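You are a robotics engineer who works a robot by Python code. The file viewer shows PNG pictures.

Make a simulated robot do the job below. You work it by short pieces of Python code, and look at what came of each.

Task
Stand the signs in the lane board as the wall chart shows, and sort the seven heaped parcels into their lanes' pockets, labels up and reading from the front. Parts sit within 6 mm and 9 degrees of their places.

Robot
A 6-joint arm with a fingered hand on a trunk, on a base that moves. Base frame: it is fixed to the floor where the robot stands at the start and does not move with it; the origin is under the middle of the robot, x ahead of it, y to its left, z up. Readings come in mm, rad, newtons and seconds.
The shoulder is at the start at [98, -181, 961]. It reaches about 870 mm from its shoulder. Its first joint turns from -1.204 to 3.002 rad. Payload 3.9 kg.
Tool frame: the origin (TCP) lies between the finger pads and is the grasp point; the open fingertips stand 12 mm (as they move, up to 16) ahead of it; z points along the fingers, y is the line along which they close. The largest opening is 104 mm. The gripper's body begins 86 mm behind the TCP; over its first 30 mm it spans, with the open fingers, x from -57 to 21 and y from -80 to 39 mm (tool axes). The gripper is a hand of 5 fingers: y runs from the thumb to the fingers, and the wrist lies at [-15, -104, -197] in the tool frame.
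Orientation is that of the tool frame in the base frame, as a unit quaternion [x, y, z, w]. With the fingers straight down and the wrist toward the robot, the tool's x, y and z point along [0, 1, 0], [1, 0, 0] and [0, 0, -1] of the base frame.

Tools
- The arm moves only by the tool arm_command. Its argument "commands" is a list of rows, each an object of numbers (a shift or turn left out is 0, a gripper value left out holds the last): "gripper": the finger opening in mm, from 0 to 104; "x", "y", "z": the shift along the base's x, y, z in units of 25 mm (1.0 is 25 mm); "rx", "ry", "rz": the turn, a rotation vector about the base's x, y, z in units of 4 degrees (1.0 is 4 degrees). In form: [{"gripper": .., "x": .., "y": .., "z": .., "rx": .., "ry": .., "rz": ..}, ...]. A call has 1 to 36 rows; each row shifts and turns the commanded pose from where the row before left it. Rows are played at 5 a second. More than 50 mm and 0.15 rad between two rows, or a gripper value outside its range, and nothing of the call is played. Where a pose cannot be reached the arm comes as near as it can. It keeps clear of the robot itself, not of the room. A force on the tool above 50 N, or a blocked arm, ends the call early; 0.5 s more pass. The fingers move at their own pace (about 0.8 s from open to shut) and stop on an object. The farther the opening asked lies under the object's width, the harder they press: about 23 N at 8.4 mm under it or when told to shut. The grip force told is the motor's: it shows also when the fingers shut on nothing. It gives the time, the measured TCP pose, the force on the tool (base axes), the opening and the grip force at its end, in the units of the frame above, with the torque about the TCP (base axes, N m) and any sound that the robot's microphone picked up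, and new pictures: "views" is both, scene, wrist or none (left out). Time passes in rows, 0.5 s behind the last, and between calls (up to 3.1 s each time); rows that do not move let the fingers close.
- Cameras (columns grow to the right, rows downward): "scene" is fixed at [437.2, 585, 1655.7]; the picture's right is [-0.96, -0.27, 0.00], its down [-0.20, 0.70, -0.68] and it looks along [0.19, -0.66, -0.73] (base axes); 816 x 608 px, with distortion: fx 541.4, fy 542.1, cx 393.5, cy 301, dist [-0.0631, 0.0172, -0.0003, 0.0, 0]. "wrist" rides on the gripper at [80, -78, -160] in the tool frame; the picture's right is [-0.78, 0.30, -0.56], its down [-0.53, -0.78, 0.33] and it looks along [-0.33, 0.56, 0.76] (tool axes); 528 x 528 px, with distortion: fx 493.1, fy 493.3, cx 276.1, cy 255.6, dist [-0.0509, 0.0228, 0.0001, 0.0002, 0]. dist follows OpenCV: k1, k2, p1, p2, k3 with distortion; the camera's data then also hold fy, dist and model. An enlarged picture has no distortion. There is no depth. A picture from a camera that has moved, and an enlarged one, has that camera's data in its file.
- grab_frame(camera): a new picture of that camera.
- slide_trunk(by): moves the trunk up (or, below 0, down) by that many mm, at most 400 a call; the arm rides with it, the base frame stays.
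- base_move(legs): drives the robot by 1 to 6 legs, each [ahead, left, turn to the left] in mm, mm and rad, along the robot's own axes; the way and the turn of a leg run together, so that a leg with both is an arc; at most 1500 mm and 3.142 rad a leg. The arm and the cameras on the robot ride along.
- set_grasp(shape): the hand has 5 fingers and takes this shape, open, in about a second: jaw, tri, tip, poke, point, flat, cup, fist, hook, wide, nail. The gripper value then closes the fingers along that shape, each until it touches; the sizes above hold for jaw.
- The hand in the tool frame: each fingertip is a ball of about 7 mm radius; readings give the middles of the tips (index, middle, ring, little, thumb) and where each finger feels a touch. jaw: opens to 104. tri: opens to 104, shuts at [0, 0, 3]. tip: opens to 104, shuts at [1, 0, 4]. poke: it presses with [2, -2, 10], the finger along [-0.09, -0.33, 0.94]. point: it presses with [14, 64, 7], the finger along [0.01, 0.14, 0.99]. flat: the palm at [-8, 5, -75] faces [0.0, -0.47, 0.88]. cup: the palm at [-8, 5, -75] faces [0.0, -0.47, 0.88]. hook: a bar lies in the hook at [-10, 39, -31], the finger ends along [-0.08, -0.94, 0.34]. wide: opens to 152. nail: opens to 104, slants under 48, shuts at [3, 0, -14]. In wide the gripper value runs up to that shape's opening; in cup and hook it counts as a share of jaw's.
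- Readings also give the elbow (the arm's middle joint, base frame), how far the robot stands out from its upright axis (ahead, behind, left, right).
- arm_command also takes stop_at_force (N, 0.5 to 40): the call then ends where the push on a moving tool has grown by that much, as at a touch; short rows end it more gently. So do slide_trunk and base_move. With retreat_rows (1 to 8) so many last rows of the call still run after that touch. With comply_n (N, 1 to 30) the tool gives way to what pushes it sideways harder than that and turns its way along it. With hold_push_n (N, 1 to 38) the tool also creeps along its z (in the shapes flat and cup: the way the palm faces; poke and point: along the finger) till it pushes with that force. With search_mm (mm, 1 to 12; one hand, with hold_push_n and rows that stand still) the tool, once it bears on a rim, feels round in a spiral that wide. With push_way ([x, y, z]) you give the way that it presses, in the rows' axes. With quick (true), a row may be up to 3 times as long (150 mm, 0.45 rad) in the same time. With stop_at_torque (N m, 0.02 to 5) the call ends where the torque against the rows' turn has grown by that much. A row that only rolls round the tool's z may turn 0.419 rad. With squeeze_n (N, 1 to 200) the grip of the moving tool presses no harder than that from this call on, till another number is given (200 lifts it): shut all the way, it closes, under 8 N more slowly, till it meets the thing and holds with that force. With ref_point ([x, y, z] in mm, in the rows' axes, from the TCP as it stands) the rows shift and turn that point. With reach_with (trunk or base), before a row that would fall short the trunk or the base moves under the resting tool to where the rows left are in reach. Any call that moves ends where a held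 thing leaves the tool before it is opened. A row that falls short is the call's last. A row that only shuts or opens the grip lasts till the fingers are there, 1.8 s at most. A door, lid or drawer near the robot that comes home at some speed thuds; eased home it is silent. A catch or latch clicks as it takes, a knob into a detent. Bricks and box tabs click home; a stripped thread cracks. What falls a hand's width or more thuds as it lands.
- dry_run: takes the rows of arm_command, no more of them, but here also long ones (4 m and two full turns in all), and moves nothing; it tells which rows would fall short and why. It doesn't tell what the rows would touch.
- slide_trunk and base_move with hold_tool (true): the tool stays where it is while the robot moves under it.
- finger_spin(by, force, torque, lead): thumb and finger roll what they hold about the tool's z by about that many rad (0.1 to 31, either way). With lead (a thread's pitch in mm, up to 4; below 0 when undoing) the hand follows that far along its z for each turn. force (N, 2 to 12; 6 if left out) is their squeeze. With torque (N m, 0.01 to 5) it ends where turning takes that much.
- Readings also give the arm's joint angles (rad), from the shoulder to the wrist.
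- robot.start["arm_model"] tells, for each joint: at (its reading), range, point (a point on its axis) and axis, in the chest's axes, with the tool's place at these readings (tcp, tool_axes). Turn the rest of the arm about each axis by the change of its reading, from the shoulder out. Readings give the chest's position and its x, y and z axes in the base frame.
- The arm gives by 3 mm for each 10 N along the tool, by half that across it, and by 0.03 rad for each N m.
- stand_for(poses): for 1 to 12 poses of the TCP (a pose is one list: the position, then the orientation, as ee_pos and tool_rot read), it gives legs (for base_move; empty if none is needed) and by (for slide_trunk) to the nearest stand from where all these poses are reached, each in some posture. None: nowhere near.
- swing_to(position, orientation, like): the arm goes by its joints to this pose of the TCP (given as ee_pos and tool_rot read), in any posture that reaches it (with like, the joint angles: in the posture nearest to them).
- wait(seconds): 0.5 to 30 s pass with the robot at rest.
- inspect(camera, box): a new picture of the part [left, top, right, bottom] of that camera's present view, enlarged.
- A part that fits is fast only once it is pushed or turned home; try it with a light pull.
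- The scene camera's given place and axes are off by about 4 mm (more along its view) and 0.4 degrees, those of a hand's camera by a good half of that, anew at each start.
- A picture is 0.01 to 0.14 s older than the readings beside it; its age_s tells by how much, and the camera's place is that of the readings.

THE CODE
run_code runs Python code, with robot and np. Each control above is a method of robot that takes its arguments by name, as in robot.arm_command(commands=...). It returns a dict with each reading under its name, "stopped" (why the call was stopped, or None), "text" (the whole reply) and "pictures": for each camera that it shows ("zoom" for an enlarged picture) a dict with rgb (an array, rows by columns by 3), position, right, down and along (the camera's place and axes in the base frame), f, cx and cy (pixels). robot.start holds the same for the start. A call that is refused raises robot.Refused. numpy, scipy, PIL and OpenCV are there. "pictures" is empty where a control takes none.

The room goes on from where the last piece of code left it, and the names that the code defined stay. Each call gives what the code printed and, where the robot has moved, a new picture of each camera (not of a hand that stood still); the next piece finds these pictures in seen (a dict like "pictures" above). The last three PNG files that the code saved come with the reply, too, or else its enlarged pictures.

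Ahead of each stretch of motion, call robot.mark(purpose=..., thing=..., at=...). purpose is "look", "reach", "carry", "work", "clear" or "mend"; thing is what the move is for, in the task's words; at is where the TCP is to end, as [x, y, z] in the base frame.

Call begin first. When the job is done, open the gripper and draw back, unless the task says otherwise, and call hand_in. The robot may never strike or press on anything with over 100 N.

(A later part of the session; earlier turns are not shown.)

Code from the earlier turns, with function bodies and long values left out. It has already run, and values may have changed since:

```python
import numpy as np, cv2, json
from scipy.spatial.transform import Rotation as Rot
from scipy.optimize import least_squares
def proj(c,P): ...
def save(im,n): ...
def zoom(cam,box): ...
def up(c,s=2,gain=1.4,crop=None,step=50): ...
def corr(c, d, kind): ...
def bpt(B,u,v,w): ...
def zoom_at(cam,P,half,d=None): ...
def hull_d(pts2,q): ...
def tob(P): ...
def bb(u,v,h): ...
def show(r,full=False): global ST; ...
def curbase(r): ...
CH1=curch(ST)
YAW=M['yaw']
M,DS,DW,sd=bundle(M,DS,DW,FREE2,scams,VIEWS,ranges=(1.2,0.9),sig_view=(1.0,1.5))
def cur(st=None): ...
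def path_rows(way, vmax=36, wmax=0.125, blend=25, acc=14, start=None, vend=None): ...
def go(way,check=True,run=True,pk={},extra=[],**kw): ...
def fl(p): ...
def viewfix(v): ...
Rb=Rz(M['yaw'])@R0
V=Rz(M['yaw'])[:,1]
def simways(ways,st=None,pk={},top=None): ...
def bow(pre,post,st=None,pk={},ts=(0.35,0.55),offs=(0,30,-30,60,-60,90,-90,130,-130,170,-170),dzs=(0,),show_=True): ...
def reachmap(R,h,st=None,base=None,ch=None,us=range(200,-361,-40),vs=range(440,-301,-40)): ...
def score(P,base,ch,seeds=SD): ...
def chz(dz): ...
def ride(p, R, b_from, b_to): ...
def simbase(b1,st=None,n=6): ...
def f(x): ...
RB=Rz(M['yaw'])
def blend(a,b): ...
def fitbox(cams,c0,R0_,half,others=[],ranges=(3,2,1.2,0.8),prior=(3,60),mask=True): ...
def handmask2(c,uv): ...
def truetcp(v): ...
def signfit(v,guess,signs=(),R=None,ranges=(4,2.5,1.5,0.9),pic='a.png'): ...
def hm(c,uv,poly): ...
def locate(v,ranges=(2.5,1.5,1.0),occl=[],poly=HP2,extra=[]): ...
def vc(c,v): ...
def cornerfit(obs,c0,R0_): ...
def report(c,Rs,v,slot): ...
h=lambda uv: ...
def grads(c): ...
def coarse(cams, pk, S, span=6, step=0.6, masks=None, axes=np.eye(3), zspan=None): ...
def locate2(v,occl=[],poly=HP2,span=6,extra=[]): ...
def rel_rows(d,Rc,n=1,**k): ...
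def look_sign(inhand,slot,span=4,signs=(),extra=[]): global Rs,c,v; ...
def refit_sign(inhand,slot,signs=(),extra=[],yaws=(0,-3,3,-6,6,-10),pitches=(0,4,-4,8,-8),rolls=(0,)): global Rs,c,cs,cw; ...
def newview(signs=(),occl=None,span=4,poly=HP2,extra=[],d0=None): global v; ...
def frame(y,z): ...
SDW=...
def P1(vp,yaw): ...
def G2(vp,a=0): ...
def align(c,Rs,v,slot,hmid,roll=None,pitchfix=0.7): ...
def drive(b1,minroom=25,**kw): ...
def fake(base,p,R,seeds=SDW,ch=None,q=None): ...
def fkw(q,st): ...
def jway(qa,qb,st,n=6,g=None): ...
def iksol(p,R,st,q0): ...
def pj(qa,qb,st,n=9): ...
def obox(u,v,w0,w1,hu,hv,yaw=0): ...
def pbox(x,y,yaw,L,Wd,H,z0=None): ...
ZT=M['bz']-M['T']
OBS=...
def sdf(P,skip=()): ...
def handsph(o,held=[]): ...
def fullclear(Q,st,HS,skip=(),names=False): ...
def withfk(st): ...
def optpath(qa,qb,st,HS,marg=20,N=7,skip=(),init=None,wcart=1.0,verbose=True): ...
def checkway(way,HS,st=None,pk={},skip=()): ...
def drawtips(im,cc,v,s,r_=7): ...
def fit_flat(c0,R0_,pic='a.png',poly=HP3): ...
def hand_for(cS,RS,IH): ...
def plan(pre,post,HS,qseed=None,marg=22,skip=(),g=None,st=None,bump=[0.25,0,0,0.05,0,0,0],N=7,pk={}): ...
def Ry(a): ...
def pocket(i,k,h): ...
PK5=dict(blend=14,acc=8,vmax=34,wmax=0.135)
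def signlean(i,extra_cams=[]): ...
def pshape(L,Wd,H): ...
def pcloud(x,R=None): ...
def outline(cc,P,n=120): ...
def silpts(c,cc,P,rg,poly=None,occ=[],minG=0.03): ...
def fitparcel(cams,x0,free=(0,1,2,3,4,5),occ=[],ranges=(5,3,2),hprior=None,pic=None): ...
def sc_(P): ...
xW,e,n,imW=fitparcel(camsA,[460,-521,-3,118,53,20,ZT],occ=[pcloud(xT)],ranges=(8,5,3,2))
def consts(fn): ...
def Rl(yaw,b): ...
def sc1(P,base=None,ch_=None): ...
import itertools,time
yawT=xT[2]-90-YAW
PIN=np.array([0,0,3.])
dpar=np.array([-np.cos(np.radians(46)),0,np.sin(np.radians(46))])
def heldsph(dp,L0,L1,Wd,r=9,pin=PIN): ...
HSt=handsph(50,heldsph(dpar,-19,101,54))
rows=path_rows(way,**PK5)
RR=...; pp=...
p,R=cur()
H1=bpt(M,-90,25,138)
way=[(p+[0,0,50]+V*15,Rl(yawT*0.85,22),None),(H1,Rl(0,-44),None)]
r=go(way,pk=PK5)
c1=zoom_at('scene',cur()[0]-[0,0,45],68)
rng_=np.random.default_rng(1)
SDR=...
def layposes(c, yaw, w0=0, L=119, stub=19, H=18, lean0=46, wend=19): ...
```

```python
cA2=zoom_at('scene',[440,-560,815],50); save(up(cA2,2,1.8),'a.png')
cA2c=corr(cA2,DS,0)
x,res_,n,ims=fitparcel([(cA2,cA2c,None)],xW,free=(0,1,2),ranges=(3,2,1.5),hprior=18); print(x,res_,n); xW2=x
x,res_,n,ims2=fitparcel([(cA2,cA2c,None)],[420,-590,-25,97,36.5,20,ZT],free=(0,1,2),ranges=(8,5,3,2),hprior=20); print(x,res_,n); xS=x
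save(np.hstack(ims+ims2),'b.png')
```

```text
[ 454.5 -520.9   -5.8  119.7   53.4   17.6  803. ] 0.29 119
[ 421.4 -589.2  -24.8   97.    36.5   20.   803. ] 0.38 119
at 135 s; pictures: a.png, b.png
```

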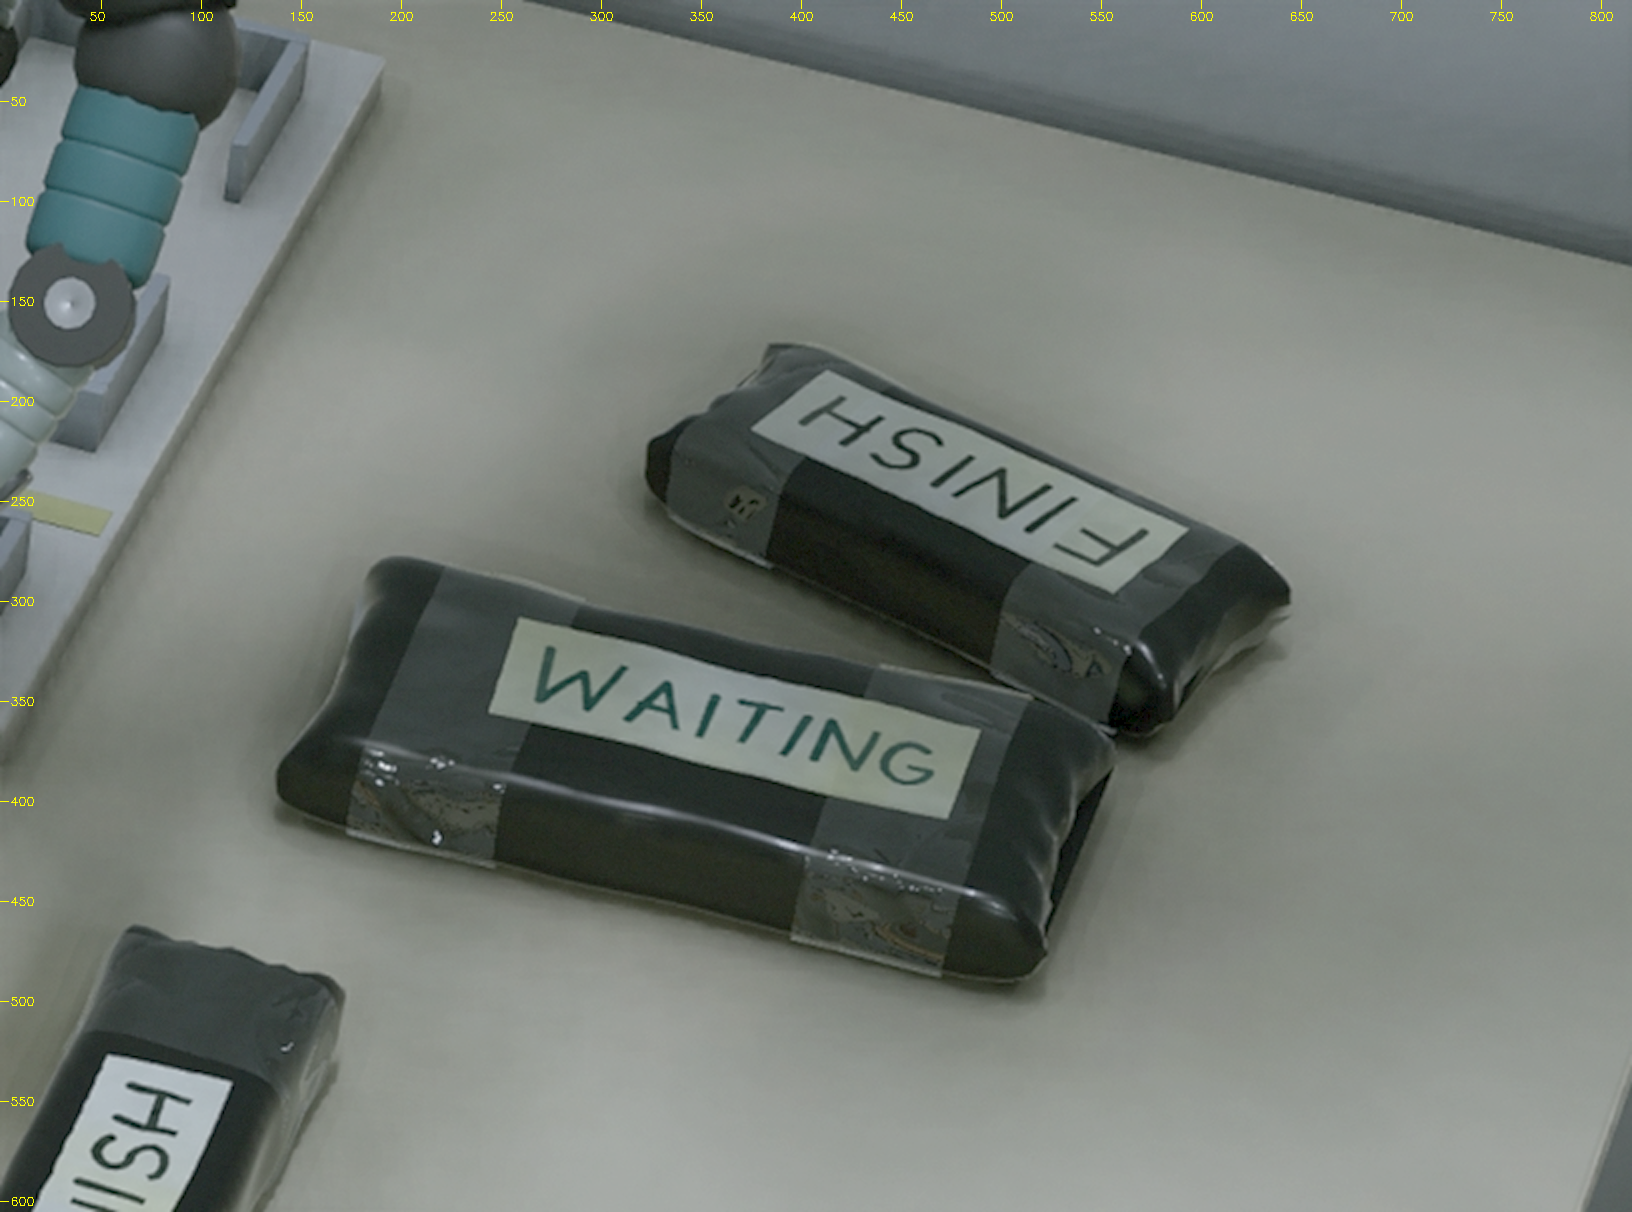

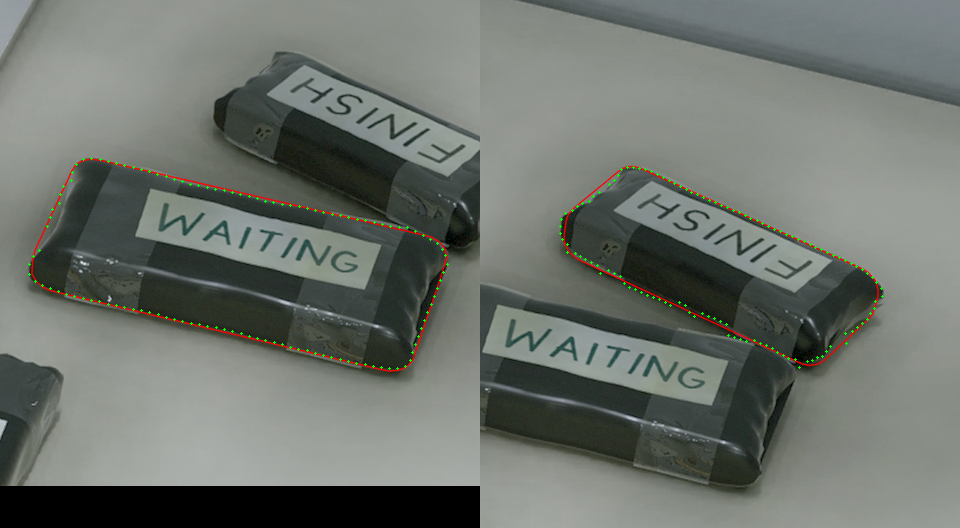

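```python
xW=xW2
def layway(c,a1,a2,L=119.5,stub=19,H=18,lean0=46,phi1=114,leanend=-15,pre=True):
    xh=Ry(a1)[:,0]; E2=np.array(c)+xh*L/2; l=L-stub; out=[]
    def P(phi,lean,up_=0):
        a=np.radians(180-phi); R=Rl(a1,lean); return (E2-xh*(l*np.cos(a)+H/2*np.sin(a))+[0,0,l*np.sin(a)+H/2*np.cos(a)+up_]-R@PIN,R,None)
    l1=lean0-phi1
    out=[P(phi1-8,l1+8,22),P(phi1,l1)]
    for phi in(130,146,162,176): out.append(P(phi,l1+(leanend-l1)*((phi-phi1)/(176-phi1))**1.3))
    if a2!=a1:
        R=Rl(a2,leanend); pin=np.array(c)-Ry(a2)[:,0]*(L/2-stub)+[0,0,H/2]
        out.append((pin-R@PIN+[0,0,8],R,None))
    return out
C=[];ways=[]
for u_,v_,a1 in itertools.product((-255,-275),(-20,20,60),(15,0,-20,-40,-55,-70)):
    C.append((u_,v_,a1)); ways.append(layway(bpt(M,u_,v_,-7.9),a1,-70))
W_,q_=simways(ways,pk=PK5)
for c_,w_,qq in zip(C,W_,q_):
    s,q2=score([(bpt(M,c_[0],c_[1],h_),Ry(110)) for h_ in(2,70)],curbase(ST),CH1,SDR); print(c_,np.array2string(w_,precision=2,suppress_small=True),qq.round(1),s.round())
```

```text
(-255, -20, 15) [279.46  -1.07 124.02  45.79   0.55  27.  ] [-1.2  2.6  0.   2.4  2.9  1.5  0.9] [35. 84.]
(-255, -20, 0) [186.01  -0.14  84.98  39.22   0.76  25.  ] [-0.5  0.8  0.   2.3  2.9  1.5 -1.2] [35. 84.]
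(-255, -20, -20) [279.46  -1.07 124.02  42.91   1.29  22.  ] [-1.2  2.6  0.   2.4  2.9  1.5  0.9] [35. 84.]
(-255, -20, -40) [227.48  -0.02   1.02  43.     1.01  20.  ] [-0.5  0.2  0.   2.1 -0.5 -1.3  1.7] [35. 84.]
(-255, -20, -55) [126.57   0.     1.01  53.06   1.1   20.  ] [-0.5  0.2  0.   2.1 -0.5 -1.3  1.7] [35. 84.]
(-255, -20, -70) [29.76  0.    1.02 52.54  0.44 20.  ] [-0.5  0.2  0.   2.1 -0.5 -1.3  1.7] [35. 84.]
(-255, 20, 15) [  0.     0.09 -66.73  49.35   0.67  27.  ] [-0.5 -0.   0.   2.1 -0.6 -1.3  1.5] [35. 68.]
(-255, 20, 0) [195.45  -0.04  51.27  45.67   1.03  25.  ] [-0.5  0.6  0.   2.3  2.9  1.6 -1.3] [35. 68.]
(-255, 20, -20) [ 36.87   0.24 -66.73  52.73   0.83  22.  ] [-0.5 -0.   0.   2.1 -0.6 -1.3  1.5] [35. 68.]
(-255, 20, -40) [185.97   0.   -66.72  52.91   1.17  20.  ] [-0.5 -0.   0.   2.1 -0.6 -1.3  1.5] [35. 68.]
(-255, 20, -55) [ 74.15   0.   -66.73  53.06   0.49  20.  ] [-0.5 -0.   0.   2.1 -0.6 -1.3  1.5] [35. 68.]
(-255, 20, -70) [  0.     0.02 -66.51  52.54   0.37  20.  ] [-0.5 -0.   0.   2.1 -0.6 -1.3  1.5] [35. 68.]
(-255, 60, 15) [   0.      0.17 -129.24   52.64    0.45   27.  ] [-0.5 -0.2  0.   2.1 -0.8 -1.2  1.5] [35. 46.]
(-255, 60, 0) [  35.11    0.17 -129.24   46.22    0.46   25.  ] [-0.5 -0.2  0.   2.1 -0.8 -1.2  1.5] [35. 46.]
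(-255, 60, -20) [   3.61    0.17 -129.24   52.72    0.5    22.  ] [-0.5 -0.2  0.   2.1 -0.8 -1.2  1.5] [35. 46.]
(-255, 60, -40) [  74.68    0.   -129.24   52.92    1.1    20.  ] [-0.5 -0.2  0.   2.1 -0.8 -1.2  1.5] [35. 46.]
(-255, 60, -55) [  24.63    0.   -129.24   53.06    0.88   20.  ] [-0.5 -0.2  0.   2.1 -0.8 -1.2  1.5] [35. 46.]
(-255, 60, -70) [   0.      0.12 -128.83   52.54    0.41   20.  ] [-0.5 -0.2  0.   2.1 -0.8 -1.2  1.5] [35. 46.]
(-275, -20, 15) [294.43  -1.07 112.14  45.88   0.52  28.  ] [-1.2  2.6  0.   2.5  2.9  1.5  0.9] [35. 67.]
(-275, -20, 0) [263.53  -0.24  72.82  -3.28   1.1   26.  ] [-0.6  0.8  0.   2.3  2.9  1.5 -1.1] [35. 67.]
(-275, -20, -20) [190.4   -0.17  72.84  42.78   1.41  23.  ] [-0.6  0.8  0.   2.3  2.9  1.5 -1.1] [35. 67.]
(-275, -20, -40) [226.9    0.     0.87  43.37   0.97  20.  ] [-0.6  0.2  0.   2.1 -0.5 -1.3  1.7] [35. 67.]
(-275, -20, -55) [139.48   0.     0.87  49.6    0.97  20.  ] [-0.6  0.2  0.   2.1 -0.5 -1.3  1.7] [35. 67.]
(-275, -20, -70) [47.25  0.    0.9  53.    0.54 20.  ] [-0.6  0.2  0.   2.1 -0.5 -1.3  1.7] [35. 67.]
(-275, 20, 15) [305.69  -1.07 106.56  45.69   0.61  28.  ] [-1.2  2.6  0.   2.5  2.9  1.6  1.2] [35. 87.]
(-275, 20, 0) [242.37  -0.2   37.    45.32   1.1   26.  ] [-0.6  0.6  0.   2.3  2.9  1.5 -1.3] [35. 87.]
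(-275, 20, -20) [173.93  -0.15  37.01  43.01   1.32  23.  ] [-0.6  0.6  0.   2.3  2.9  1.5 -1.3] [35. 87.]
(-275, 20, -40) [189.43   0.   -71.02  52.09   0.9   20.  ] [-0.6 -0.1  0.   2.1 -0.7 -1.2  1.5] [35. 87.]
(-275, 20, -55) [ 92.83   0.   -71.01  53.39   0.49  20.  ] [-0.6 -0.1  0.   2.1 -0.7 -1.2  1.5] [35. 87.]
(-275, 20, -70) [ 15.42   0.   -70.69  53.     0.4   20.  ] [-0.6 -0.1  0.   2.1 -0.7 -1.2  1.6] [35. 87.]
(-275, 60, 15) [   0.      0.12 -137.63   48.45    0.7    28.  ] [-0.5 -0.3  0.   2.1 -0.8 -1.2  1.5] [35. 60.]
(-275, 60, 0) [334.5   -1.07  99.18  44.19   0.57  26.  ] [-1.2  2.6  0.   2.5  2.9  1.7  1.4] [35. 60.]
(-275, 60, -20) [  21.55    0.14 -137.61   52.74    0.41   23.  ] [-0.5 -0.3  0.   2.1 -0.8 -1.2  1.5] [35. 60.]
(-275, 60, -40) [ 145.99    0.   -137.6    52.92    0.89   20.  ] [-0.5 -0.3  0.   2.1 -0.8 -1.2  1.5] [35. 60.]
(-275, 60, -55) [  49.69    0.   -137.61   53.39    0.73   20.  ] [-0.5 -0.3  0.   2.1 -0.8 -1.2  1.5] [35. 60.]
(-275, 60, -70) [   0.      0.02 -137.08   53.01    0.45   20.  ] [-0.5 -0.3  0.   2.1 -0.8 -1.2  1.5] [35. 60.]
at 135 s; pictures: none, as the robot has not moved
```

```python
C=[];ways=[]
for u_,v_,a1,a2 in itertools.product((-262,),(-10,30,70),(20,35,50,60),(70,85)):
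    C.append((u_,v_,a1,a2)); ways.append(layway(bpt(M,u_,v_,-7.9),a1,a2,leanend=-10))
W_,q_=simways(ways,pk=PK5)
for c_,w_,qq in zip(C,W_,q_):
    print(c_,np.array2string(w_,precision=2,suppress_small=True),qq.round(1))
print()
for v_,a2 in itertools.product((-10,30,70),(70,85)):
  out=[]
  for bs in[(-605,275,9),(-600,350,10),(-600,410,12),(-640,380,20),(-600,450,5),(-680,270,28)]:
    s,q2=score([(bpt(M,-262,v_,h_),Ry(a2-180)) for h_ in(2,70)]+[(pocket(1,'L',10),Rb),(pocket(0,'S',10),Rb),(pocket(0,'S',70),Rb)],bb(*bs),CH1,SDR); out.append(s.round().astype(int).tolist())
  print(v_,a2,out)
```

```text
(-262, -10, 20, 70) [112.07  -0.62 202.61  46.05   0.53  23.  ] [-1.2  2.1  0.   1.7  0.6  0.6  0.6]
(-262, -10, 20, 85) [131.87  -0.71 202.82  46.07   0.53  25.  ] [-1.2  2.2  0.   1.6  0.4  0.7  0.6]
(-262, -10, 35, 70) [  0.     0.3  196.59  55.82   0.27  22.  ] [-0.1  0.9  0.   1.7  1.5 -1.3 -1. ]
(-262, -10, 35, 85) [  0.     0.3  168.43  55.74   0.27  24.  ] [ 0.   0.7  0.   1.6  1.4 -1.6 -1.2]
(-262, -10, 50, 70) [  0.     0.25 193.11  56.     0.2   21.  ] [-0.1  0.9  0.   1.7  1.5 -1.3 -1. ]
(-262, -10, 50, 85) [  0.     0.25 168.44  55.81   0.2   23.  ] [ 0.   0.7  0.   1.6  1.4 -1.6 -1.2]
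(-262, -10, 60, 70) [  0.     0.03 173.17  56.04   0.24  21.  ] [-0.1  0.9  0.   1.7  1.5 -1.3 -1. ]
(-262, -10, 60, 85) [  0.     0.03 168.44  55.83   0.24  23.  ] [ 0.   0.7  0.   1.6  1.4 -1.6 -1.2]
(-262, 30, 20, 70) [  0.     0.18 172.04  52.     0.51  23.  ] [-0.1  0.7  0.   1.8  1.4 -1.4 -0.9]
(-262, 30, 20, 85) [  0.     0.18 143.31  52.01   0.5   25.  ] [ 0.   0.6  0.   1.7  1.3 -1.6 -1.1]
(-262, 30, 35, 70) [  0.     0.35 172.27  55.82   0.25  22.  ] [-0.1  0.7  0.   1.8  1.4 -1.4 -0.9]
(-262, 30, 35, 85) [  0.     0.35 143.31  55.74   0.25  24.  ] [ 0.   0.6  0.   1.7  1.3 -1.6 -1.1]
(-262, 30, 50, 70) [  0.     0.33 172.27  56.     0.18  21.  ] [-0.1  0.7  0.   1.8  1.4 -1.4 -0.9]
(-262, 30, 50, 85) [  0.     0.33 143.31  55.81   0.18  23.  ] [ 0.   0.6  0.   1.7  1.3 -1.6 -1.1]
(-262, 30, 60, 70) [  0.     0.1  162.27  56.04   0.22  21.  ] [-0.1  0.7  0.   1.8  1.4 -1.4 -0.9]
(-262, 30, 60, 85) [  0.     0.1  143.31  55.83   0.22  23.  ] [ 0.   0.6  0.   1.7  1.3 -1.6 -1.1]
(-262, 70, 20, 70) [  0.     0.27 139.48  55.74   0.36  24.  ] [-0.1  0.6  0.   1.9  1.2 -1.4 -0.8]
(-262, 70, 20, 85) [  0.     0.27 111.08  55.69   0.36  26.  ] [ 0.   0.5  0.   1.8  1.2 -1.7 -1.1]
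(-262, 70, 35, 70) [  0.     0.42 139.48  55.81   0.23  22.  ] [-0.1  0.6  0.   1.9  1.2 -1.4 -0.8]
(-262, 70, 35, 85) [  0.     0.34 111.08  55.73   0.23  24.  ] [ 0.   0.5  0.   1.8  1.2 -1.7 -1.1]
(-262, 70, 50, 70) [  0.     0.39 139.49  56.01   0.17  21.  ] [-0.1  0.6  0.   1.9  1.2 -1.4 -0.8]
(-262, 70, 50, 85) [  0.     0.34 111.09  55.82   0.17  23.  ] [ 0.   0.5  0.   1.8  1.2 -1.7 -1.1]
(-262, 70, 60, 70) [  0.     0.15 139.49  56.04   0.21  21.  ] [-0.1  0.6  0.   1.9  1.2 -1.4 -0.8]
(-262, 70, 60, 85) [  0.     0.15 111.07  55.82   0.21  23.  ] [ 0.   0.5  0.   1.8  1.2 -1.7 -1.1]

-10 70 [[-39, -62, 26, -104, -99], [6, -76, 43, -54, -58], [15, -31, 43, 8, 17], [8, -33, 43, 40, 54], [32, -31, 43, 1, 9], [-54, -112, 43, 14, 24]]
-10 85 [[-44, -43, 26, -104, -99], [35, -30, 43, -54, -58], [35, 11, 43, 8, 17], [35, 14, 43, 40, 54], [35, 22, 43, 1, 9], [4, -81, 43, 14, 24]]
30 70 [[-79, -51, 26, -104, -99], [4, -38, 43, -54, -58], [5, -78, 43, 8, 17], [-28, -93, 43, 40, 54], [23, -47, 43, 1, 9], [-63, -125, 43, 14, 24]]
30 85 [[-88, -94, 26, -104, -99], [1, -27, 43, -54, -58], [35, -27, 43, 8, 17], [23, -27, 43, 40, 54], [35, 11, 43, 1, 9], [-22, -89, 43, 14, 24]]
70 70 [[-117, -38, 26, -104, -99], [-39, -66, 43, -54, -58], [0, -85, 43, 8, 17], [-40, -111, 43, 40, 54], [17, -54, 43, 1, 9], [-66, -66, 43, 14, 24]]
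70 85 [[-127, -141, 26, -104, -99], [-45, -43, 43, -54, -58], [31, -37, 43, 8, 17], [15, -62, 43, 40, 54], [35, 6, 43, 1, 9], [-23, -43, 43, 14, 24]]
at 135 s; pictures: none, as the robot has not moved
```

```python
def layway2(E2,a1,a2,L=119.5,stub=19,H=18,lean0=46,phi1=114,leanend=-8,pin=PIN):
    l=L-stub
    def P(phi,lean,yaw,up_=0):
        a=np.radians(180-phi); R=Rl(yaw,lean); xh=Ry(yaw)[:,0]; return (np.array(E2)-xh*(l*np.cos(a)-H/2*np.sin(a))+[0,0,l*np.sin(a)+H/2*np.cos(a)+up_]-R@pin,R,None)
    l1=lean0-phi1; d=a2-a1
    return [P(phi1-6,l1+6,a1,22),P(phi1,l1,a1),P(128,l1+8,a1),P(142,l1+24,a1+.05*d),P(154,-28,a1+.25*d),P(165,-16,a1+.6*d),P(174,leanend-2,a1+.9*d),P(180,leanend,a2)]
C=[];ways=[]
for u_,v_,a1,a2 in itertools.product((-222,),(-20,0,25),(0,12,24,36),(-58,-68)):
    C.append((u_,v_,a1,a2)); ways.append(layway2(bpt(M,u_,v_,-7.9),a1,a2))
W_,q_=simways(ways,pk=PK5)
for c_,w_,qq in zip(C,W_,q_):
    cc_=bpt(M,c_[0],c_[1],2)-Ry(c_[3])[:,0]*60
    s,q2=score([(cc_+[0,0,h_],Ry(c_[3]+180)) for h_ in(0,60)],curbase(ST),CH1,SDR)
    print(c_,np.array2string(w_,precision=2,suppress_small=True),qq.round(1),s.round(),q2[0].round(2))
```

```text
(-222, -20, 0, -58) [640.94  -0.44 122.13  -8.88   2.25  21.  ] [-0.7  1.1  0.   2.2  2.9  1.4 -1.2] [35. 62.] [-0.1  0.8  0.   1.7  1.4 -1.8 -1.8]
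(-222, -20, 0, -68) [646.44  -0.43  98.92 -13.99   1.89  22.  ] [-0.6  0.9  0.   2.2  2.9  1.5 -1.2] [35. 63.] [-0.2  0.8  0.   1.8  1.5 -1.6 -1.7]
(-222, -20, 12, -58) [589.49  -0.42 122.12  18.53   2.17  22.  ] [-0.7  1.1  0.   2.2  2.9  1.4 -1.2] [35. 62.] [-0.1  0.8  0.   1.7  1.4 -1.8 -1.8]
(-222, -20, 12, -68) [642.98  -0.4   98.92  12.74   2.22  23.  ] [-0.6  0.9  0.   2.2  2.9  1.5 -1.2] [35. 63.] [-0.2  0.8  0.   1.8  1.5 -1.6 -1.7]
(-222, -20, 24, -58) [606.25  -0.46 122.14  18.91   2.22  23.  ] [-0.7  1.1  0.   2.2  2.9  1.4 -1.2] [35. 62.] [-0.1  0.8  0.   1.7  1.4 -1.8 -1.8]
(-222, -20, 24, -68) [563.36  -0.45  98.91  18.99   1.32  24.  ] [-0.6  0.9  0.   2.2  2.9  1.5 -1.2] [35. 63.] [-0.2  0.8  0.   1.8  1.5 -1.6 -1.7]
(-222, -20, 36, -58) [594.27  -1.07 131.31  23.5    2.66  25.  ] [-1.2  2.6  0.   2.4  2.9  1.4  0.4] [35. 62.] [-0.1  0.8  0.   1.7  1.4 -1.8 -1.8]
(-222, -20, 36, -68) [617.67  -0.46  98.92  23.42   2.4   26.  ] [-0.6  0.9  0.   2.2  2.9  1.5 -1.2] [35. 63.] [-0.2  0.8  0.   1.8  1.5 -1.6 -1.7]
(-222, 0, 0, -58) [571.41  -0.4  105.28  10.7    1.67  20.  ] [-0.6  1.   0.   2.2  2.9  1.4 -1.3] [35. 56.] [-0.1  0.7  0.   1.7  1.4 -1.8 -1.8]
(-222, 0, 0, -68) [637.89  -0.38  82.31   6.39   2.13  21.  ] [-0.5  0.8  0.   2.3  2.9  1.6 -1.3] [35. 73.] [-0.1  0.8  0.   1.8  1.4 -1.6 -1.6]
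(-222, 0, 12, -58) [590.88  -0.4  105.29  40.48   2.2   22.  ] [-0.6  1.   0.   2.2  2.9  1.4 -1.3] [35. 56.] [-0.1  0.7  0.   1.7  1.4 -1.8 -1.8]
(-222, 0, 12, -68) [625.44  -0.42  82.3   34.23   2.26  23.  ] [-0.5  0.8  0.   2.3  2.9  1.6 -1.3] [35. 73.] [-0.1  0.8  0.   1.8  1.4 -1.6 -1.6]
(-222, 0, 24, -58) [573.77  -1.07 127.72  39.23   2.49  23.  ] [-1.2  2.6  0.   2.4  2.9  1.4  0.6] [35. 56.] [-0.1  0.7  0.   1.7  1.4 -1.8 -1.8]
(-222, 0, 24, -68) [533.24  -0.46  82.31  39.39   1.44  24.  ] [-0.5  0.8  0.   2.3  2.9  1.6 -1.3] [35. 73.] [-0.1  0.8  0.   1.8  1.4 -1.6 -1.6]
(-222, 0, 36, -58) [277.01  -1.07 127.71  43.5    0.63  25.  ] [-1.2  2.6  0.   2.4  2.9  1.4  0.6] [35. 56.] [-0.1  0.7  0.   1.7  1.4 -1.8 -1.8]
(-222, 0, 36, -68) [299.02  -1.07 118.96  43.42   1.25  26.  ] [-1.2  2.6  0.   2.4  2.9  1.4  0.8] [35. 73.] [-0.1  0.8  0.   1.8  1.4 -1.6 -1.6]
(-222, 25, 0, -58) [489.52  -0.37  84.14  40.89   1.4   20.  ] [-0.6  0.8  0.   2.3  2.9  1.5 -1.4] [35. 47.] [-0.1  0.7  0.   1.8  1.3 -1.8 -1.7]
(-222, 25, 0, -68) [604.37  -0.36  61.17  35.27   2.12  21.  ] [-0.5  0.7  0.   2.3  2.9  1.6 -1.4] [35. 88.] [-0.1  0.7  0.   1.8  1.4 -1.6 -1.6]
(-222, 25, 12, -58) [276.57  -1.07 123.38  46.89   0.52  21.  ] [-1.2  2.6  0.   2.4  2.9  1.4  0.7] [35. 47.] [-0.1  0.7  0.   1.8  1.3 -1.8 -1.7]
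(-222, 25, 12, -68) [502.74  -0.31  61.17  45.34   1.66  22.  ] [-0.5  0.7  0.   2.3  2.9  1.6 -1.4] [35. 88.] [-0.1  0.7  0.   1.8  1.4 -1.6 -1.6]
(-222, 25, 24, -58) [276.57  -1.07 123.38  46.21   0.65  23.  ] [-1.2  2.6  0.   2.4  2.9  1.4  0.7] [35. 47.] [-0.1  0.7  0.   1.8  1.3 -1.8 -1.7]
(-222, 25, 24, -68) [290.57  -1.07 115.7   46.29   0.55  24.  ] [-1.2  2.6  0.   2.5  2.9  1.4  1. ] [35. 88.] [-0.1  0.7  0.   1.8  1.4 -1.6 -1.6]
(-222, 25, 36, -58) [ 0.01  0.16  4.97 48.07  0.9  25.  ] [-0.6  0.2  0.   2.1 -0.5 -1.3  1.4] [35. 47.] [-0.1  0.7  0.   1.8  1.3 -1.8 -1.7]
(-222, 25, 36, -68) [  0.23   0.12 -45.35  47.73   1.1   26.  ] [-0.5  0.   0.   2.1 -0.6 -1.3  1.5] [35. 88.] [-0.1  0.7  0.   1.8  1.4 -1.6 -1.6]
at 135 s; pictures: none, as the robot has not moved
```

```python
BS=[(-600,400,12),(-620,400,16),(-640,380,20),(-640,420,16),(-600,440,10),(-660,400,20)]
for bs in BS:
    s,q2=score([(pocket(1,'L',10),Rb),(pocket(1,'L',70),Rb),(pocket(0,'S',10),Rb),(pocket(0,'S',70),Rb)],bb(*bs),CH1,SDR); print(bs,s.round())
for u_,v_,a2 in itertools.product((-255,-275),(-10,20),(90,100,110)):
  out=[]
  for bs in BS:
    s,q2=score([(bpt(M,u_,v_,h_),Ry(a2-180)) for h_ in(2,50)],bb(*bs),CH1,SDR); out.append(s.round().astype(int).tolist())
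  print(u_,v_,a2,out)
C=[];ways=[]
for u_,v_,a1,a2 in itertools.product((-205,-220),(0,25),(40,50),(90,100)):
    C.append((u_,v_,a1,a2)); ways.append(layway2(bpt(M,u_-110,v_,-7.9),a1,a2))
W_,q_=simways(ways,pk=PK5)
for c_,w_,qq in zip(C,W_,q_): print(c_,np.array2string(w_,precision=2,suppress_small=True),qq.round(1))
```

```text
(-600, 400, 12) [ 43. 103.  -2.   6.]
(-620, 400, 16) [ 43. 103.  28.  41.]
(-640, 380, 20) [ 43. 103.  40.  54.]
(-640, 420, 16) [ 43. 103.  43.  63.]
(-600, 440, 10) [ 43. 103.  23.  35.]
(-660, 400, 20) [ 43. 103.  43.  76.]
-255 -10 90 [[35, 26], [35, 31], [35, 27], [35, 41], [35, 44], [35, 38]]
-255 -10 100 [[35, 51], [35, 58], [35, 53], [35, 69], [35, 71], [35, 67]]
-255 -10 110 [[35, 79], [35, 79], [35, 77], [35, 78], [35, 83], [35, 61]]
-255 20 90 [[35, 16], [35, 15], [35, 9], [35, 24], [35, 30], [35, 19]]
-255 20 100 [[35, 39], [35, 39], [35, 32], [35, 48], [35, 54], [35, 43]]
-255 20 110 [[35, 64], [35, 65], [35, 58], [35, 76], [35, 81], [35, 70]]
-275 -10 90 [[35, 28], [35, 35], [35, 31], [35, 46], [35, 48], [35, 45]]
-275 -10 100 [[35, 54], [35, 64], [35, 60], [35, 78], [35, 78], [35, 71]]
-275 -10 110 [[35, 69], [35, 59], [35, 39], [35, -22], [35, 63], [35, -25]]
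-275 20 90 [[35, 16], [35, 16], [35, 9], [35, 25], [35, 31], [35, 20]]
-275 20 100 [[35, 40], [35, 40], [35, 33], [35, 50], [35, 56], [35, 45]]
-275 20 110 [[35, 66], [35, 68], [35, 61], [35, 79], [35, 75], [35, 75]]
(-205, 0, 40, 90) [  0.     0.28 148.94  49.16   0.27  22.  ] [ 0.1  0.7  0.   1.6  1.3 -1.6 -1.3]
(-205, 0, 40, 100) [  0.     0.21 123.79  49.22   0.28  23.  ] [ 0.1  0.6  0.   1.6  1.2 -1.8 -1.4]
(-205, 0, 50, 90) [  0.     0.26 148.93  49.5    0.22  21.  ] [ 0.1  0.7  0.   1.6  1.3 -1.6 -1.3]
(-205, 0, 50, 100) [  0.     0.21 123.8   49.5    0.22  22.  ] [ 0.1  0.6  0.   1.6  1.2 -1.8 -1.4]
(-205, 25, 40, 90) [  0.     0.3  132.68  49.5    0.26  22.  ] [ 0.1  0.6  0.   1.7  1.3 -1.7 -1.2]
(-205, 25, 40, 100) [  0.     0.19 106.12  49.5    0.26  23.  ] [ 0.1  0.5  0.   1.6  1.2 -1.8 -1.4]
(-205, 25, 50, 90) [  0.     0.32 132.68  49.5    0.21  21.  ] [ 0.1  0.6  0.   1.7  1.3 -1.7 -1.2]
(-205, 25, 50, 100) [  0.     0.19 106.13  49.5    0.21  22.  ] [ 0.1  0.5  0.   1.6  1.2 -1.8 -1.4]
(-220, 0, 40, 90) [  0.     0.23 157.75  49.49   0.29  22.  ] [ 0.   0.7  0.   1.7  1.4 -1.6 -1.3]
(-220, 0, 40, 100) [  0.     0.23 131.36  49.5    0.29  23.  ] [ 0.1  0.6  0.   1.7  1.3 -1.8 -1.4]
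(-220, 0, 50, 90) [  0.     0.31 157.76  49.5    0.24  21.  ] [ 0.   0.7  0.   1.7  1.4 -1.6 -1.3]
(-220, 0, 50, 100) [  0.     0.23 131.37  49.5    0.24  22.  ] [ 0.1  0.6  0.   1.7  1.3 -1.8 -1.4]
(-220, 25, 40, 90) [  0.     0.25 140.88  49.5    0.28  22.  ] [ 0.   0.6  0.   1.7  1.3 -1.6 -1.2]
(-220, 25, 40, 100) [  0.     0.21 112.69  49.5    0.28  23.  ] [ 0.1  0.5  0.   1.7  1.2 -1.8 -1.3]
(-220, 25, 50, 90) [  0.     0.37 140.88  49.51   0.23  21.  ] [ 0.   0.6  0.   1.7  1.3 -1.6 -1.2]
(-220, 25, 50, 100) [  0.     0.21 112.69  49.51   0.23  22.  ] [ 0.1  0.5  0.   1.7  1.2 -1.8 -1.3]
at 135 s; pictures: none, as the robot has not moved
```

```python
def fit6(cams,c0,R0_,dim,ranges=(4,2.5,1.5),occ=[],prior=(6,8),pic='a.png'):
    x=np.zeros(6); P0=pshape(*dim); mk=lambda x:P0@(Rot.from_rotvec(np.radians(x[3:])).as_matrix()@R0_).T+c0+x[:3]
    for rg in ranges:
        ob=[(cc,)+silpts(c_,cc,mk(x),rg,poly,occ) for c_,cc,poly in cams]
        f=lambda y:np.r_[np.concatenate([hull_d(proj(cc,mk(y)),q)*mm for cc,q,mm in ob if len(q)]),y[:3]/prior[0],y[3:]/prior[1]]
        s=least_squares(f,x,loss='soft_l1',f_scale=0.6); x=s.x
    ims=[]
    for (c_,cc,poly),(_,q,mm) in zip(cams,ob):
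        im=up(c_,1,1.9,step=0); X,_=outline(cc,mk(x)); cv2.polylines(im,[(X*8).astype(np.int32)],True,(255,0,0),1,cv2.LINE_AA,3)
        for a in q: cv2.circle(im,(int(a[0]),int(a[1])),1,(0,255,0),-1)
        m=np.clip(X.mean(0).astype(int),0,[im.shape[1],im.shape[0]]); im=np.pad(im,((300,300),(300,300),(0,0))); ims.append(im[m[1]+300-264:m[1]+300+264,m[0]+300-240:m[0]+300+240])
    if pic: save(np.hstack(ims),pic)
    print('fit6',x.round(1),round(float(np.median(np.abs(s.fun))),2),len(s.fun))
    return c0+x[:3],Rot.from_rotvec(np.radians(x[3:])).as_matrix()@R0_
HPT3=np.array([[215,400],[250,285],[275,255],[330,190],[400,160],[450,158],[528,215],[528,528],[330,528],[230,490],[205,445]],np.float32)
v=newview(poly=HPT3,span=4); print(viewfix(v)); pt,Rt=truetcp(v)
HPF=np.array([[272,270],[330,190],[400,160],[450,158],[528,215],[528,528],[250,528],[205,470],[205,410],[280,418],[298,360],[303,290]],np.float32)
DL=(119.5,53.3,18)
Rp0=Rt@np.c_[dpar,[0,1,0],np.cross(dpar,[0,1,0])]; c0=pt+Rt@(PIN+[0,-1.5,0]+dpar*41)
zc=zoom('wrist',[150,240,370,460])
cP,RP=fit6([(c1,corr(c1,DS,0),None),(zc,vc(zc,v),HPF)],c0,Rp0,DL)
print('in hand',(Rt.T@(cP-pt)).round(1),(Rt.T@RP[:,0]).round(3),dpar.round(3),(Rt.T@RP[:,1]).round(3)); print('E2',tob(cP+RP[:,0]*59.7),'E1',tob(cP-RP[:,0]*59.7))
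print(tob(OBS['s3'][0]),OBS['s3'][1],np.degrees(np.arctan2(*(RB.T@OBS['s3'][2][:,0])[[1,0]])))
```

```text
coarse [0.4 1.2 4. ] 0.98 546 view [-2.2 -0.4  6.9  2.   4.3  1.3] 653 0.18
[ 2.2  0.4 -6.9]
fit6 [-1.2  1.7 -0.9  4.5 -1.7  1. ] 0.28 150
in hand [-28.1  -3.   34.2] [-0.6  0.   0.8] [-0.7  0.   0.7] [ 0.  1. -0.]
E2 [-92.3  31.6  39.9] E1 [-93.5  22.6 159. ]
[-158.4   34.1    3.1] [71.4 16.8 11. ] -89.36523363449888
at 135 s; pictures: a.png
```

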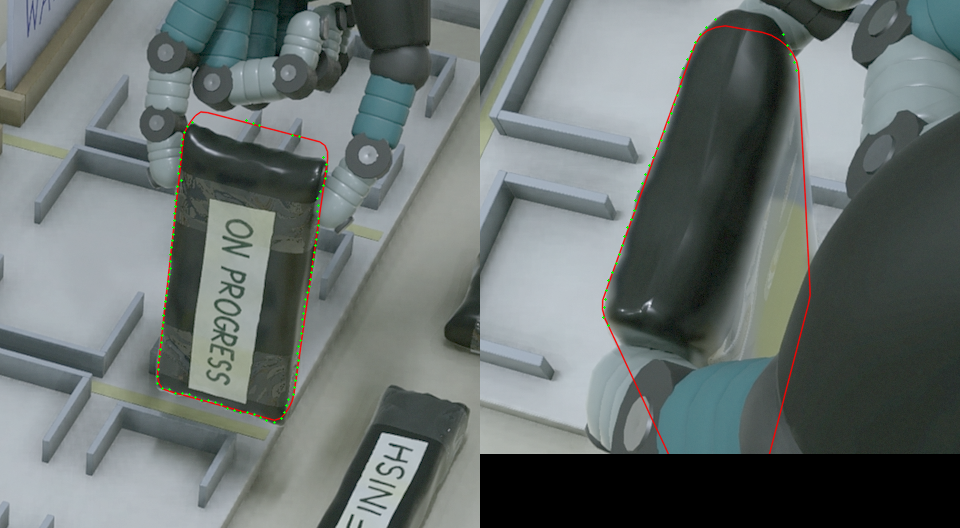

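```python
dpar=Rt.T@RP[:,0]; print(dpar,np.degrees(np.arctan2(dpar[2],-dpar[0])))
HSt=handsph(50,heldsph(dpar,-19,101,54))
a1=52; dr=-Ry(a1)[:,0]; S0_=bpt(M,-312,34,-7.9); Rg=Rl(a1,-67)
gp=lambda s,h_,R=Rg: (S0_+dr*s+[0,0,h_]-R@PIN,R,None)
way=[(bpt(M,-215,50,132),Rl(30,-55),None),gp(-4,103),gp(50,80),gp(72,62,Rl(a1,-60))]
Q=checkway(way,HSt,pk=PK5,skip=('table',))
def trace(way,pk,tp):
    rows=path_rows(way,**pk); pp,RR=cur()
    for r_ in rows:
        pp=pp+25*np.array([r_[k] for k in'xyz']); RR=Rot.from_rotvec(np.radians(4)*np.array([r_[k] for k in('rx','ry','rz')])).as_matrix()@RR; print(tob(pp).round(),tob(pp+RR@tp).round(),r_.get('gripper',''))
trace(way,PK5,PIN+dpar*101)
go(way,pk=PK5,run=False)
```

```text
[-0.6  0.   0.8] 50.70397566773688
check: rows 14 ikerr 0.0 dq 0.21 margin 0.20 min clear 18 to s3 (sphere 33, halfrow 9) self 179
[-94.  26. 136.] [-93.  36.  34.] 
[-107.   28.  136.] [-107.   41.   33.] 
[-127.   32.  135.] [-129.   48.   33.] 
[-153.   38.  134.] [-158.   57.   33.] 
[-181.   43.  133.] [-189.   66.   33.] 
[-209.   48.  132.] [-221.   74.   33.] 
[-236.   47.  124.] [-255.   75.   27.] 
[-264.   42.  114.] [-290.   73.   19.] 
[-292.   38.  104.] [-324.   70.   11.] 
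[-302.   26.   90.] [-340.   58.   -0.] 
[-281.   10.   79.] [-319.   42.  -12.] 
[-266.   -2.   68.] [-301.   28.  -24.] 
[-257.   -9.   60.] [-289.   18.  -35.] 
[-253.  -12.   56.] [-282.   13.  -40.] 
sim: n 14 err 0.0 margin 0.19 self 177 room 40 dq 0.20 q [ 0.18  0.76  0.    1.15  1.87 -1.81 -0.59]
NOT RUN: every row is in reach
at 135 s; pictures: scene, wrist
```

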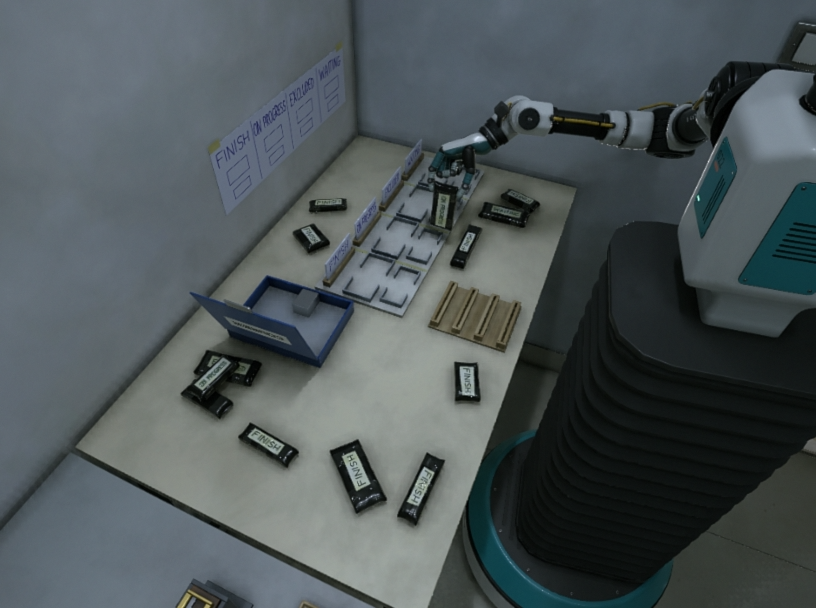

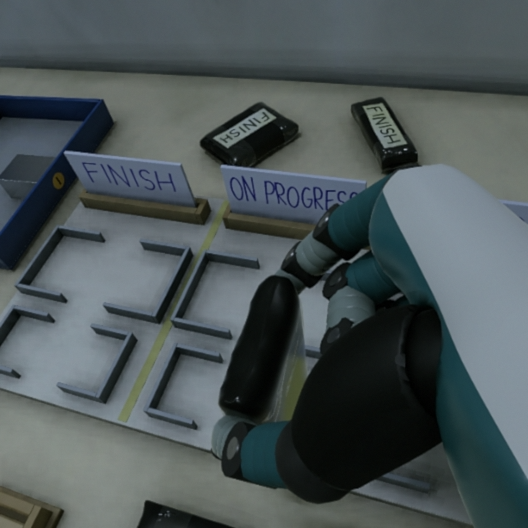

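```python
S0_=bpt(M,-304,36,-7.9)
way=[(bpt(M,-215,50,132),Rl(30,-55),None),gp(-2,104)]
robot.mark(purpose='carry',thing='ON PROGRESS large parcel',at=fl(way[-1][0]))
r=go(way,pk=PK5); print(r['fingertips'])
c1=zoom_at('scene',cur()[0]-[0,0,45],68); save(up(c1,2,1.8),'a.png')
```

```text
sim: n 11 err 0.0 margin 0.38 self 202 room 69 dq 0.20 q [-0.09  0.88  0.    1.52  2.13 -1.63 -0.4 ]
t 137.6 stop None | p [378.0, -349.5, 909.8] F [-0.3, 0.6, -0.8] w 47.8 ff 5.2 q [-0.1   0.89  0.    1.54  2.14 -1.61 -0.4 ]
    touch: [[0.0, 25.3, 4.6], -, -, -, [0.0, -27.8, 2.8]]
    joints allow a turn about the tool's z of: [1.571, -0.524]
[[0.4, 29.5, 3.8], [-8.4, -3.7, -57.9], [-25.0, -5.2, -64.7], [-37.3, -5.9, -70.6], [-0.6, -33.7, 3.2]]
at 138 s; pictures: scene, wrist, a.png
```

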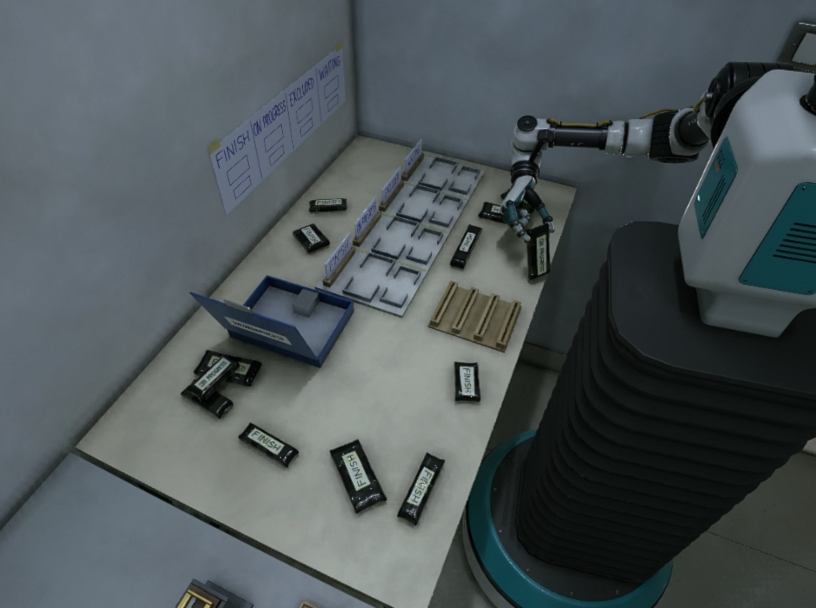

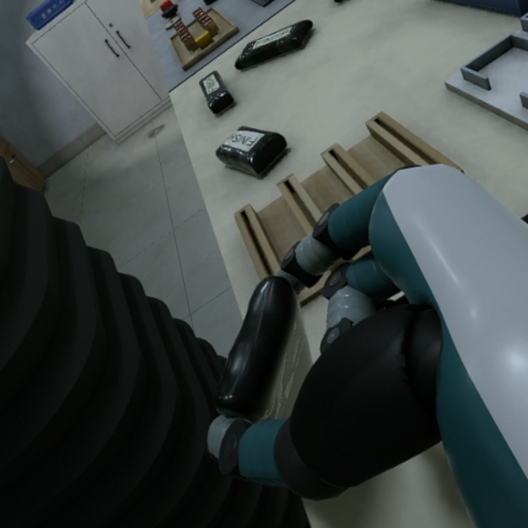

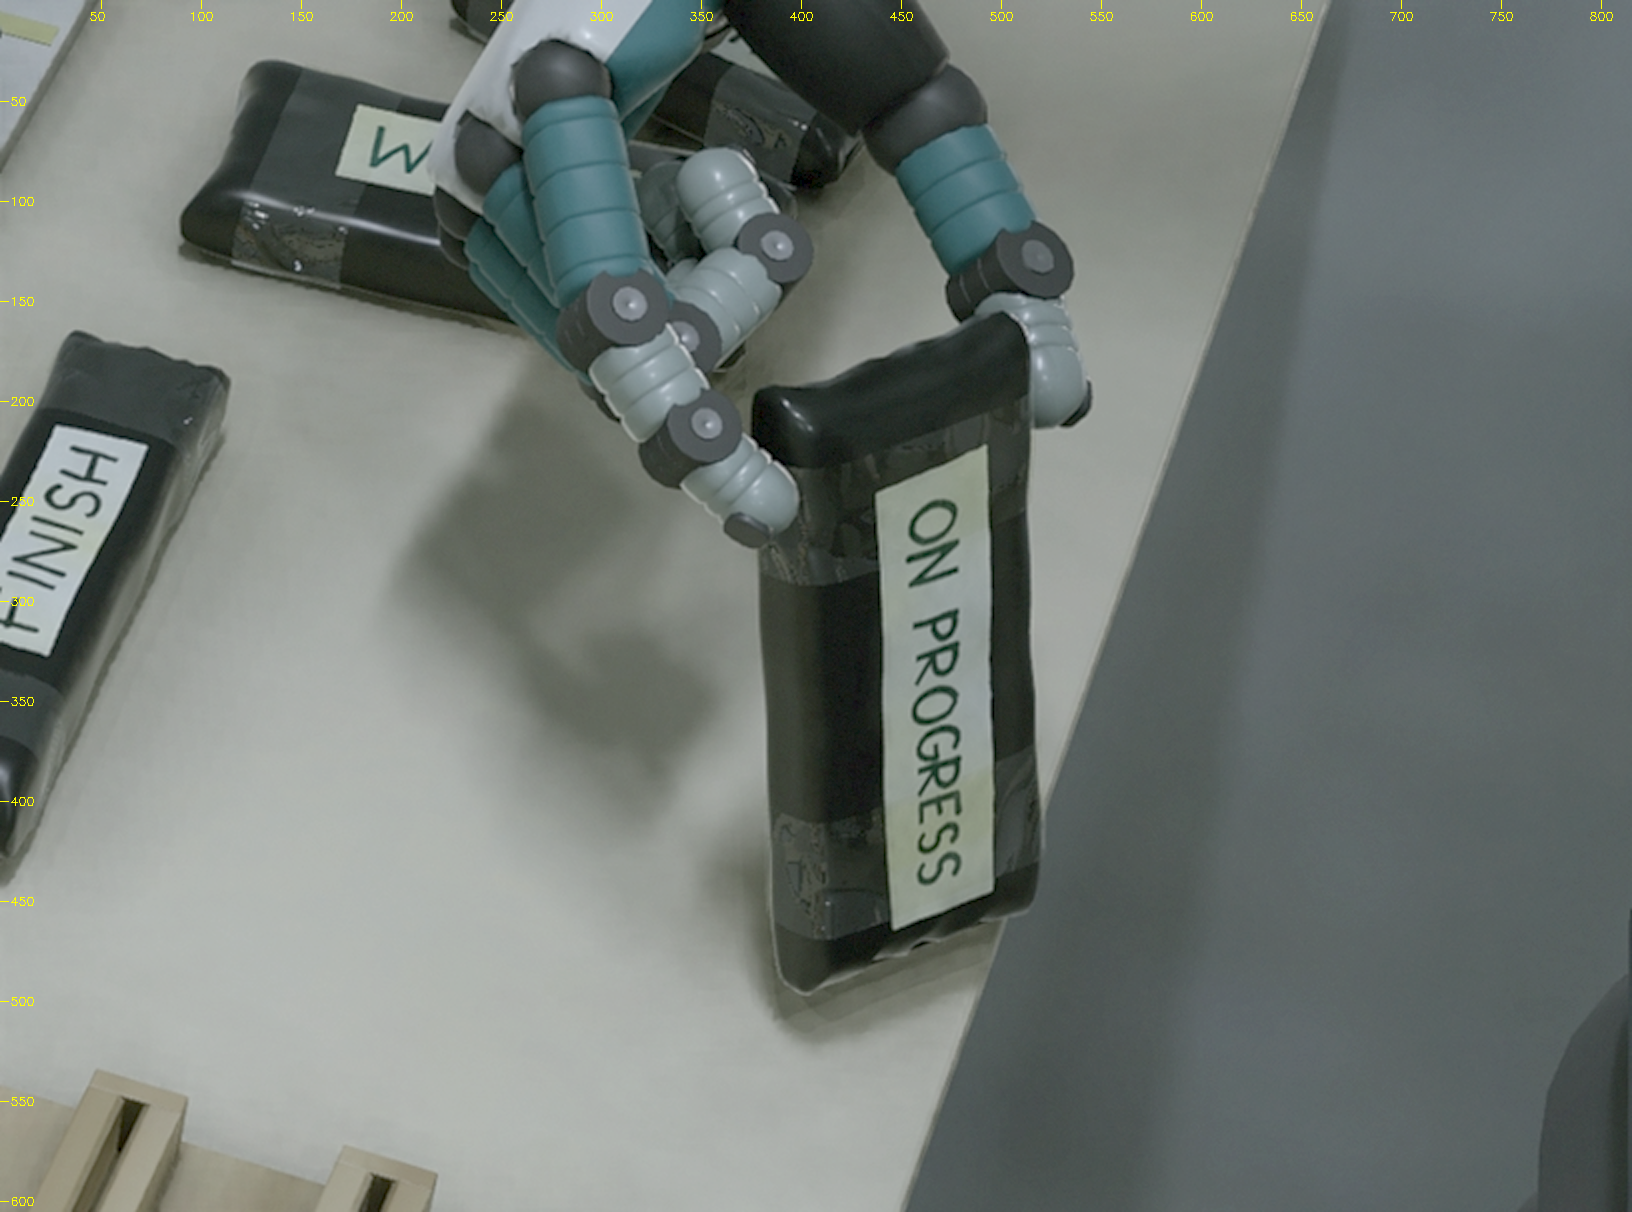

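```python
way=[gp(50,80),gp(72,62,Rl(a1,-60))]
robot.mark(purpose='work',thing='ON PROGRESS large parcel (turn label up)',at=fl(way[-1][0]))
r=go(way,pk=dict(blend=10,acc=7,vmax=15,wmax=0.1)); print(r['fingertips'])
c1=zoom_at('scene',cur()[0]-[0,0,25]-dr*30,68); save(up(c1,2,1.8),'a.png')
```

```text
sim: n 8 err 0.0 margin 0.17 self 173 room 40 dq 0.08 q [ 0.22  0.74  0.    1.12  1.84 -1.82 -0.59]
t 140.3 stop None | p [432.2, -405.1, 866.5] F [-0.5, 0.2, 1.0] w 47.7 ff 5.9 q [ 0.21  0.75  0.    1.14  1.84 -1.81 -0.58]
    touch: [[-0.3, 26.0, 3.9], -, -, -, [0.0, -27.4, 2.2]]
    joints allow a turn about the tool's z of: [1.571, -0.175]
[[0.4, 29.5, 3.8], [-8.4, -3.7, -57.9], [-25.0, -5.2, -64.7], [-37.3, -5.9, -70.6], [-0.6, -33.7, 3.2]]
at 140 s; pictures: scene, wrist, a.png
```

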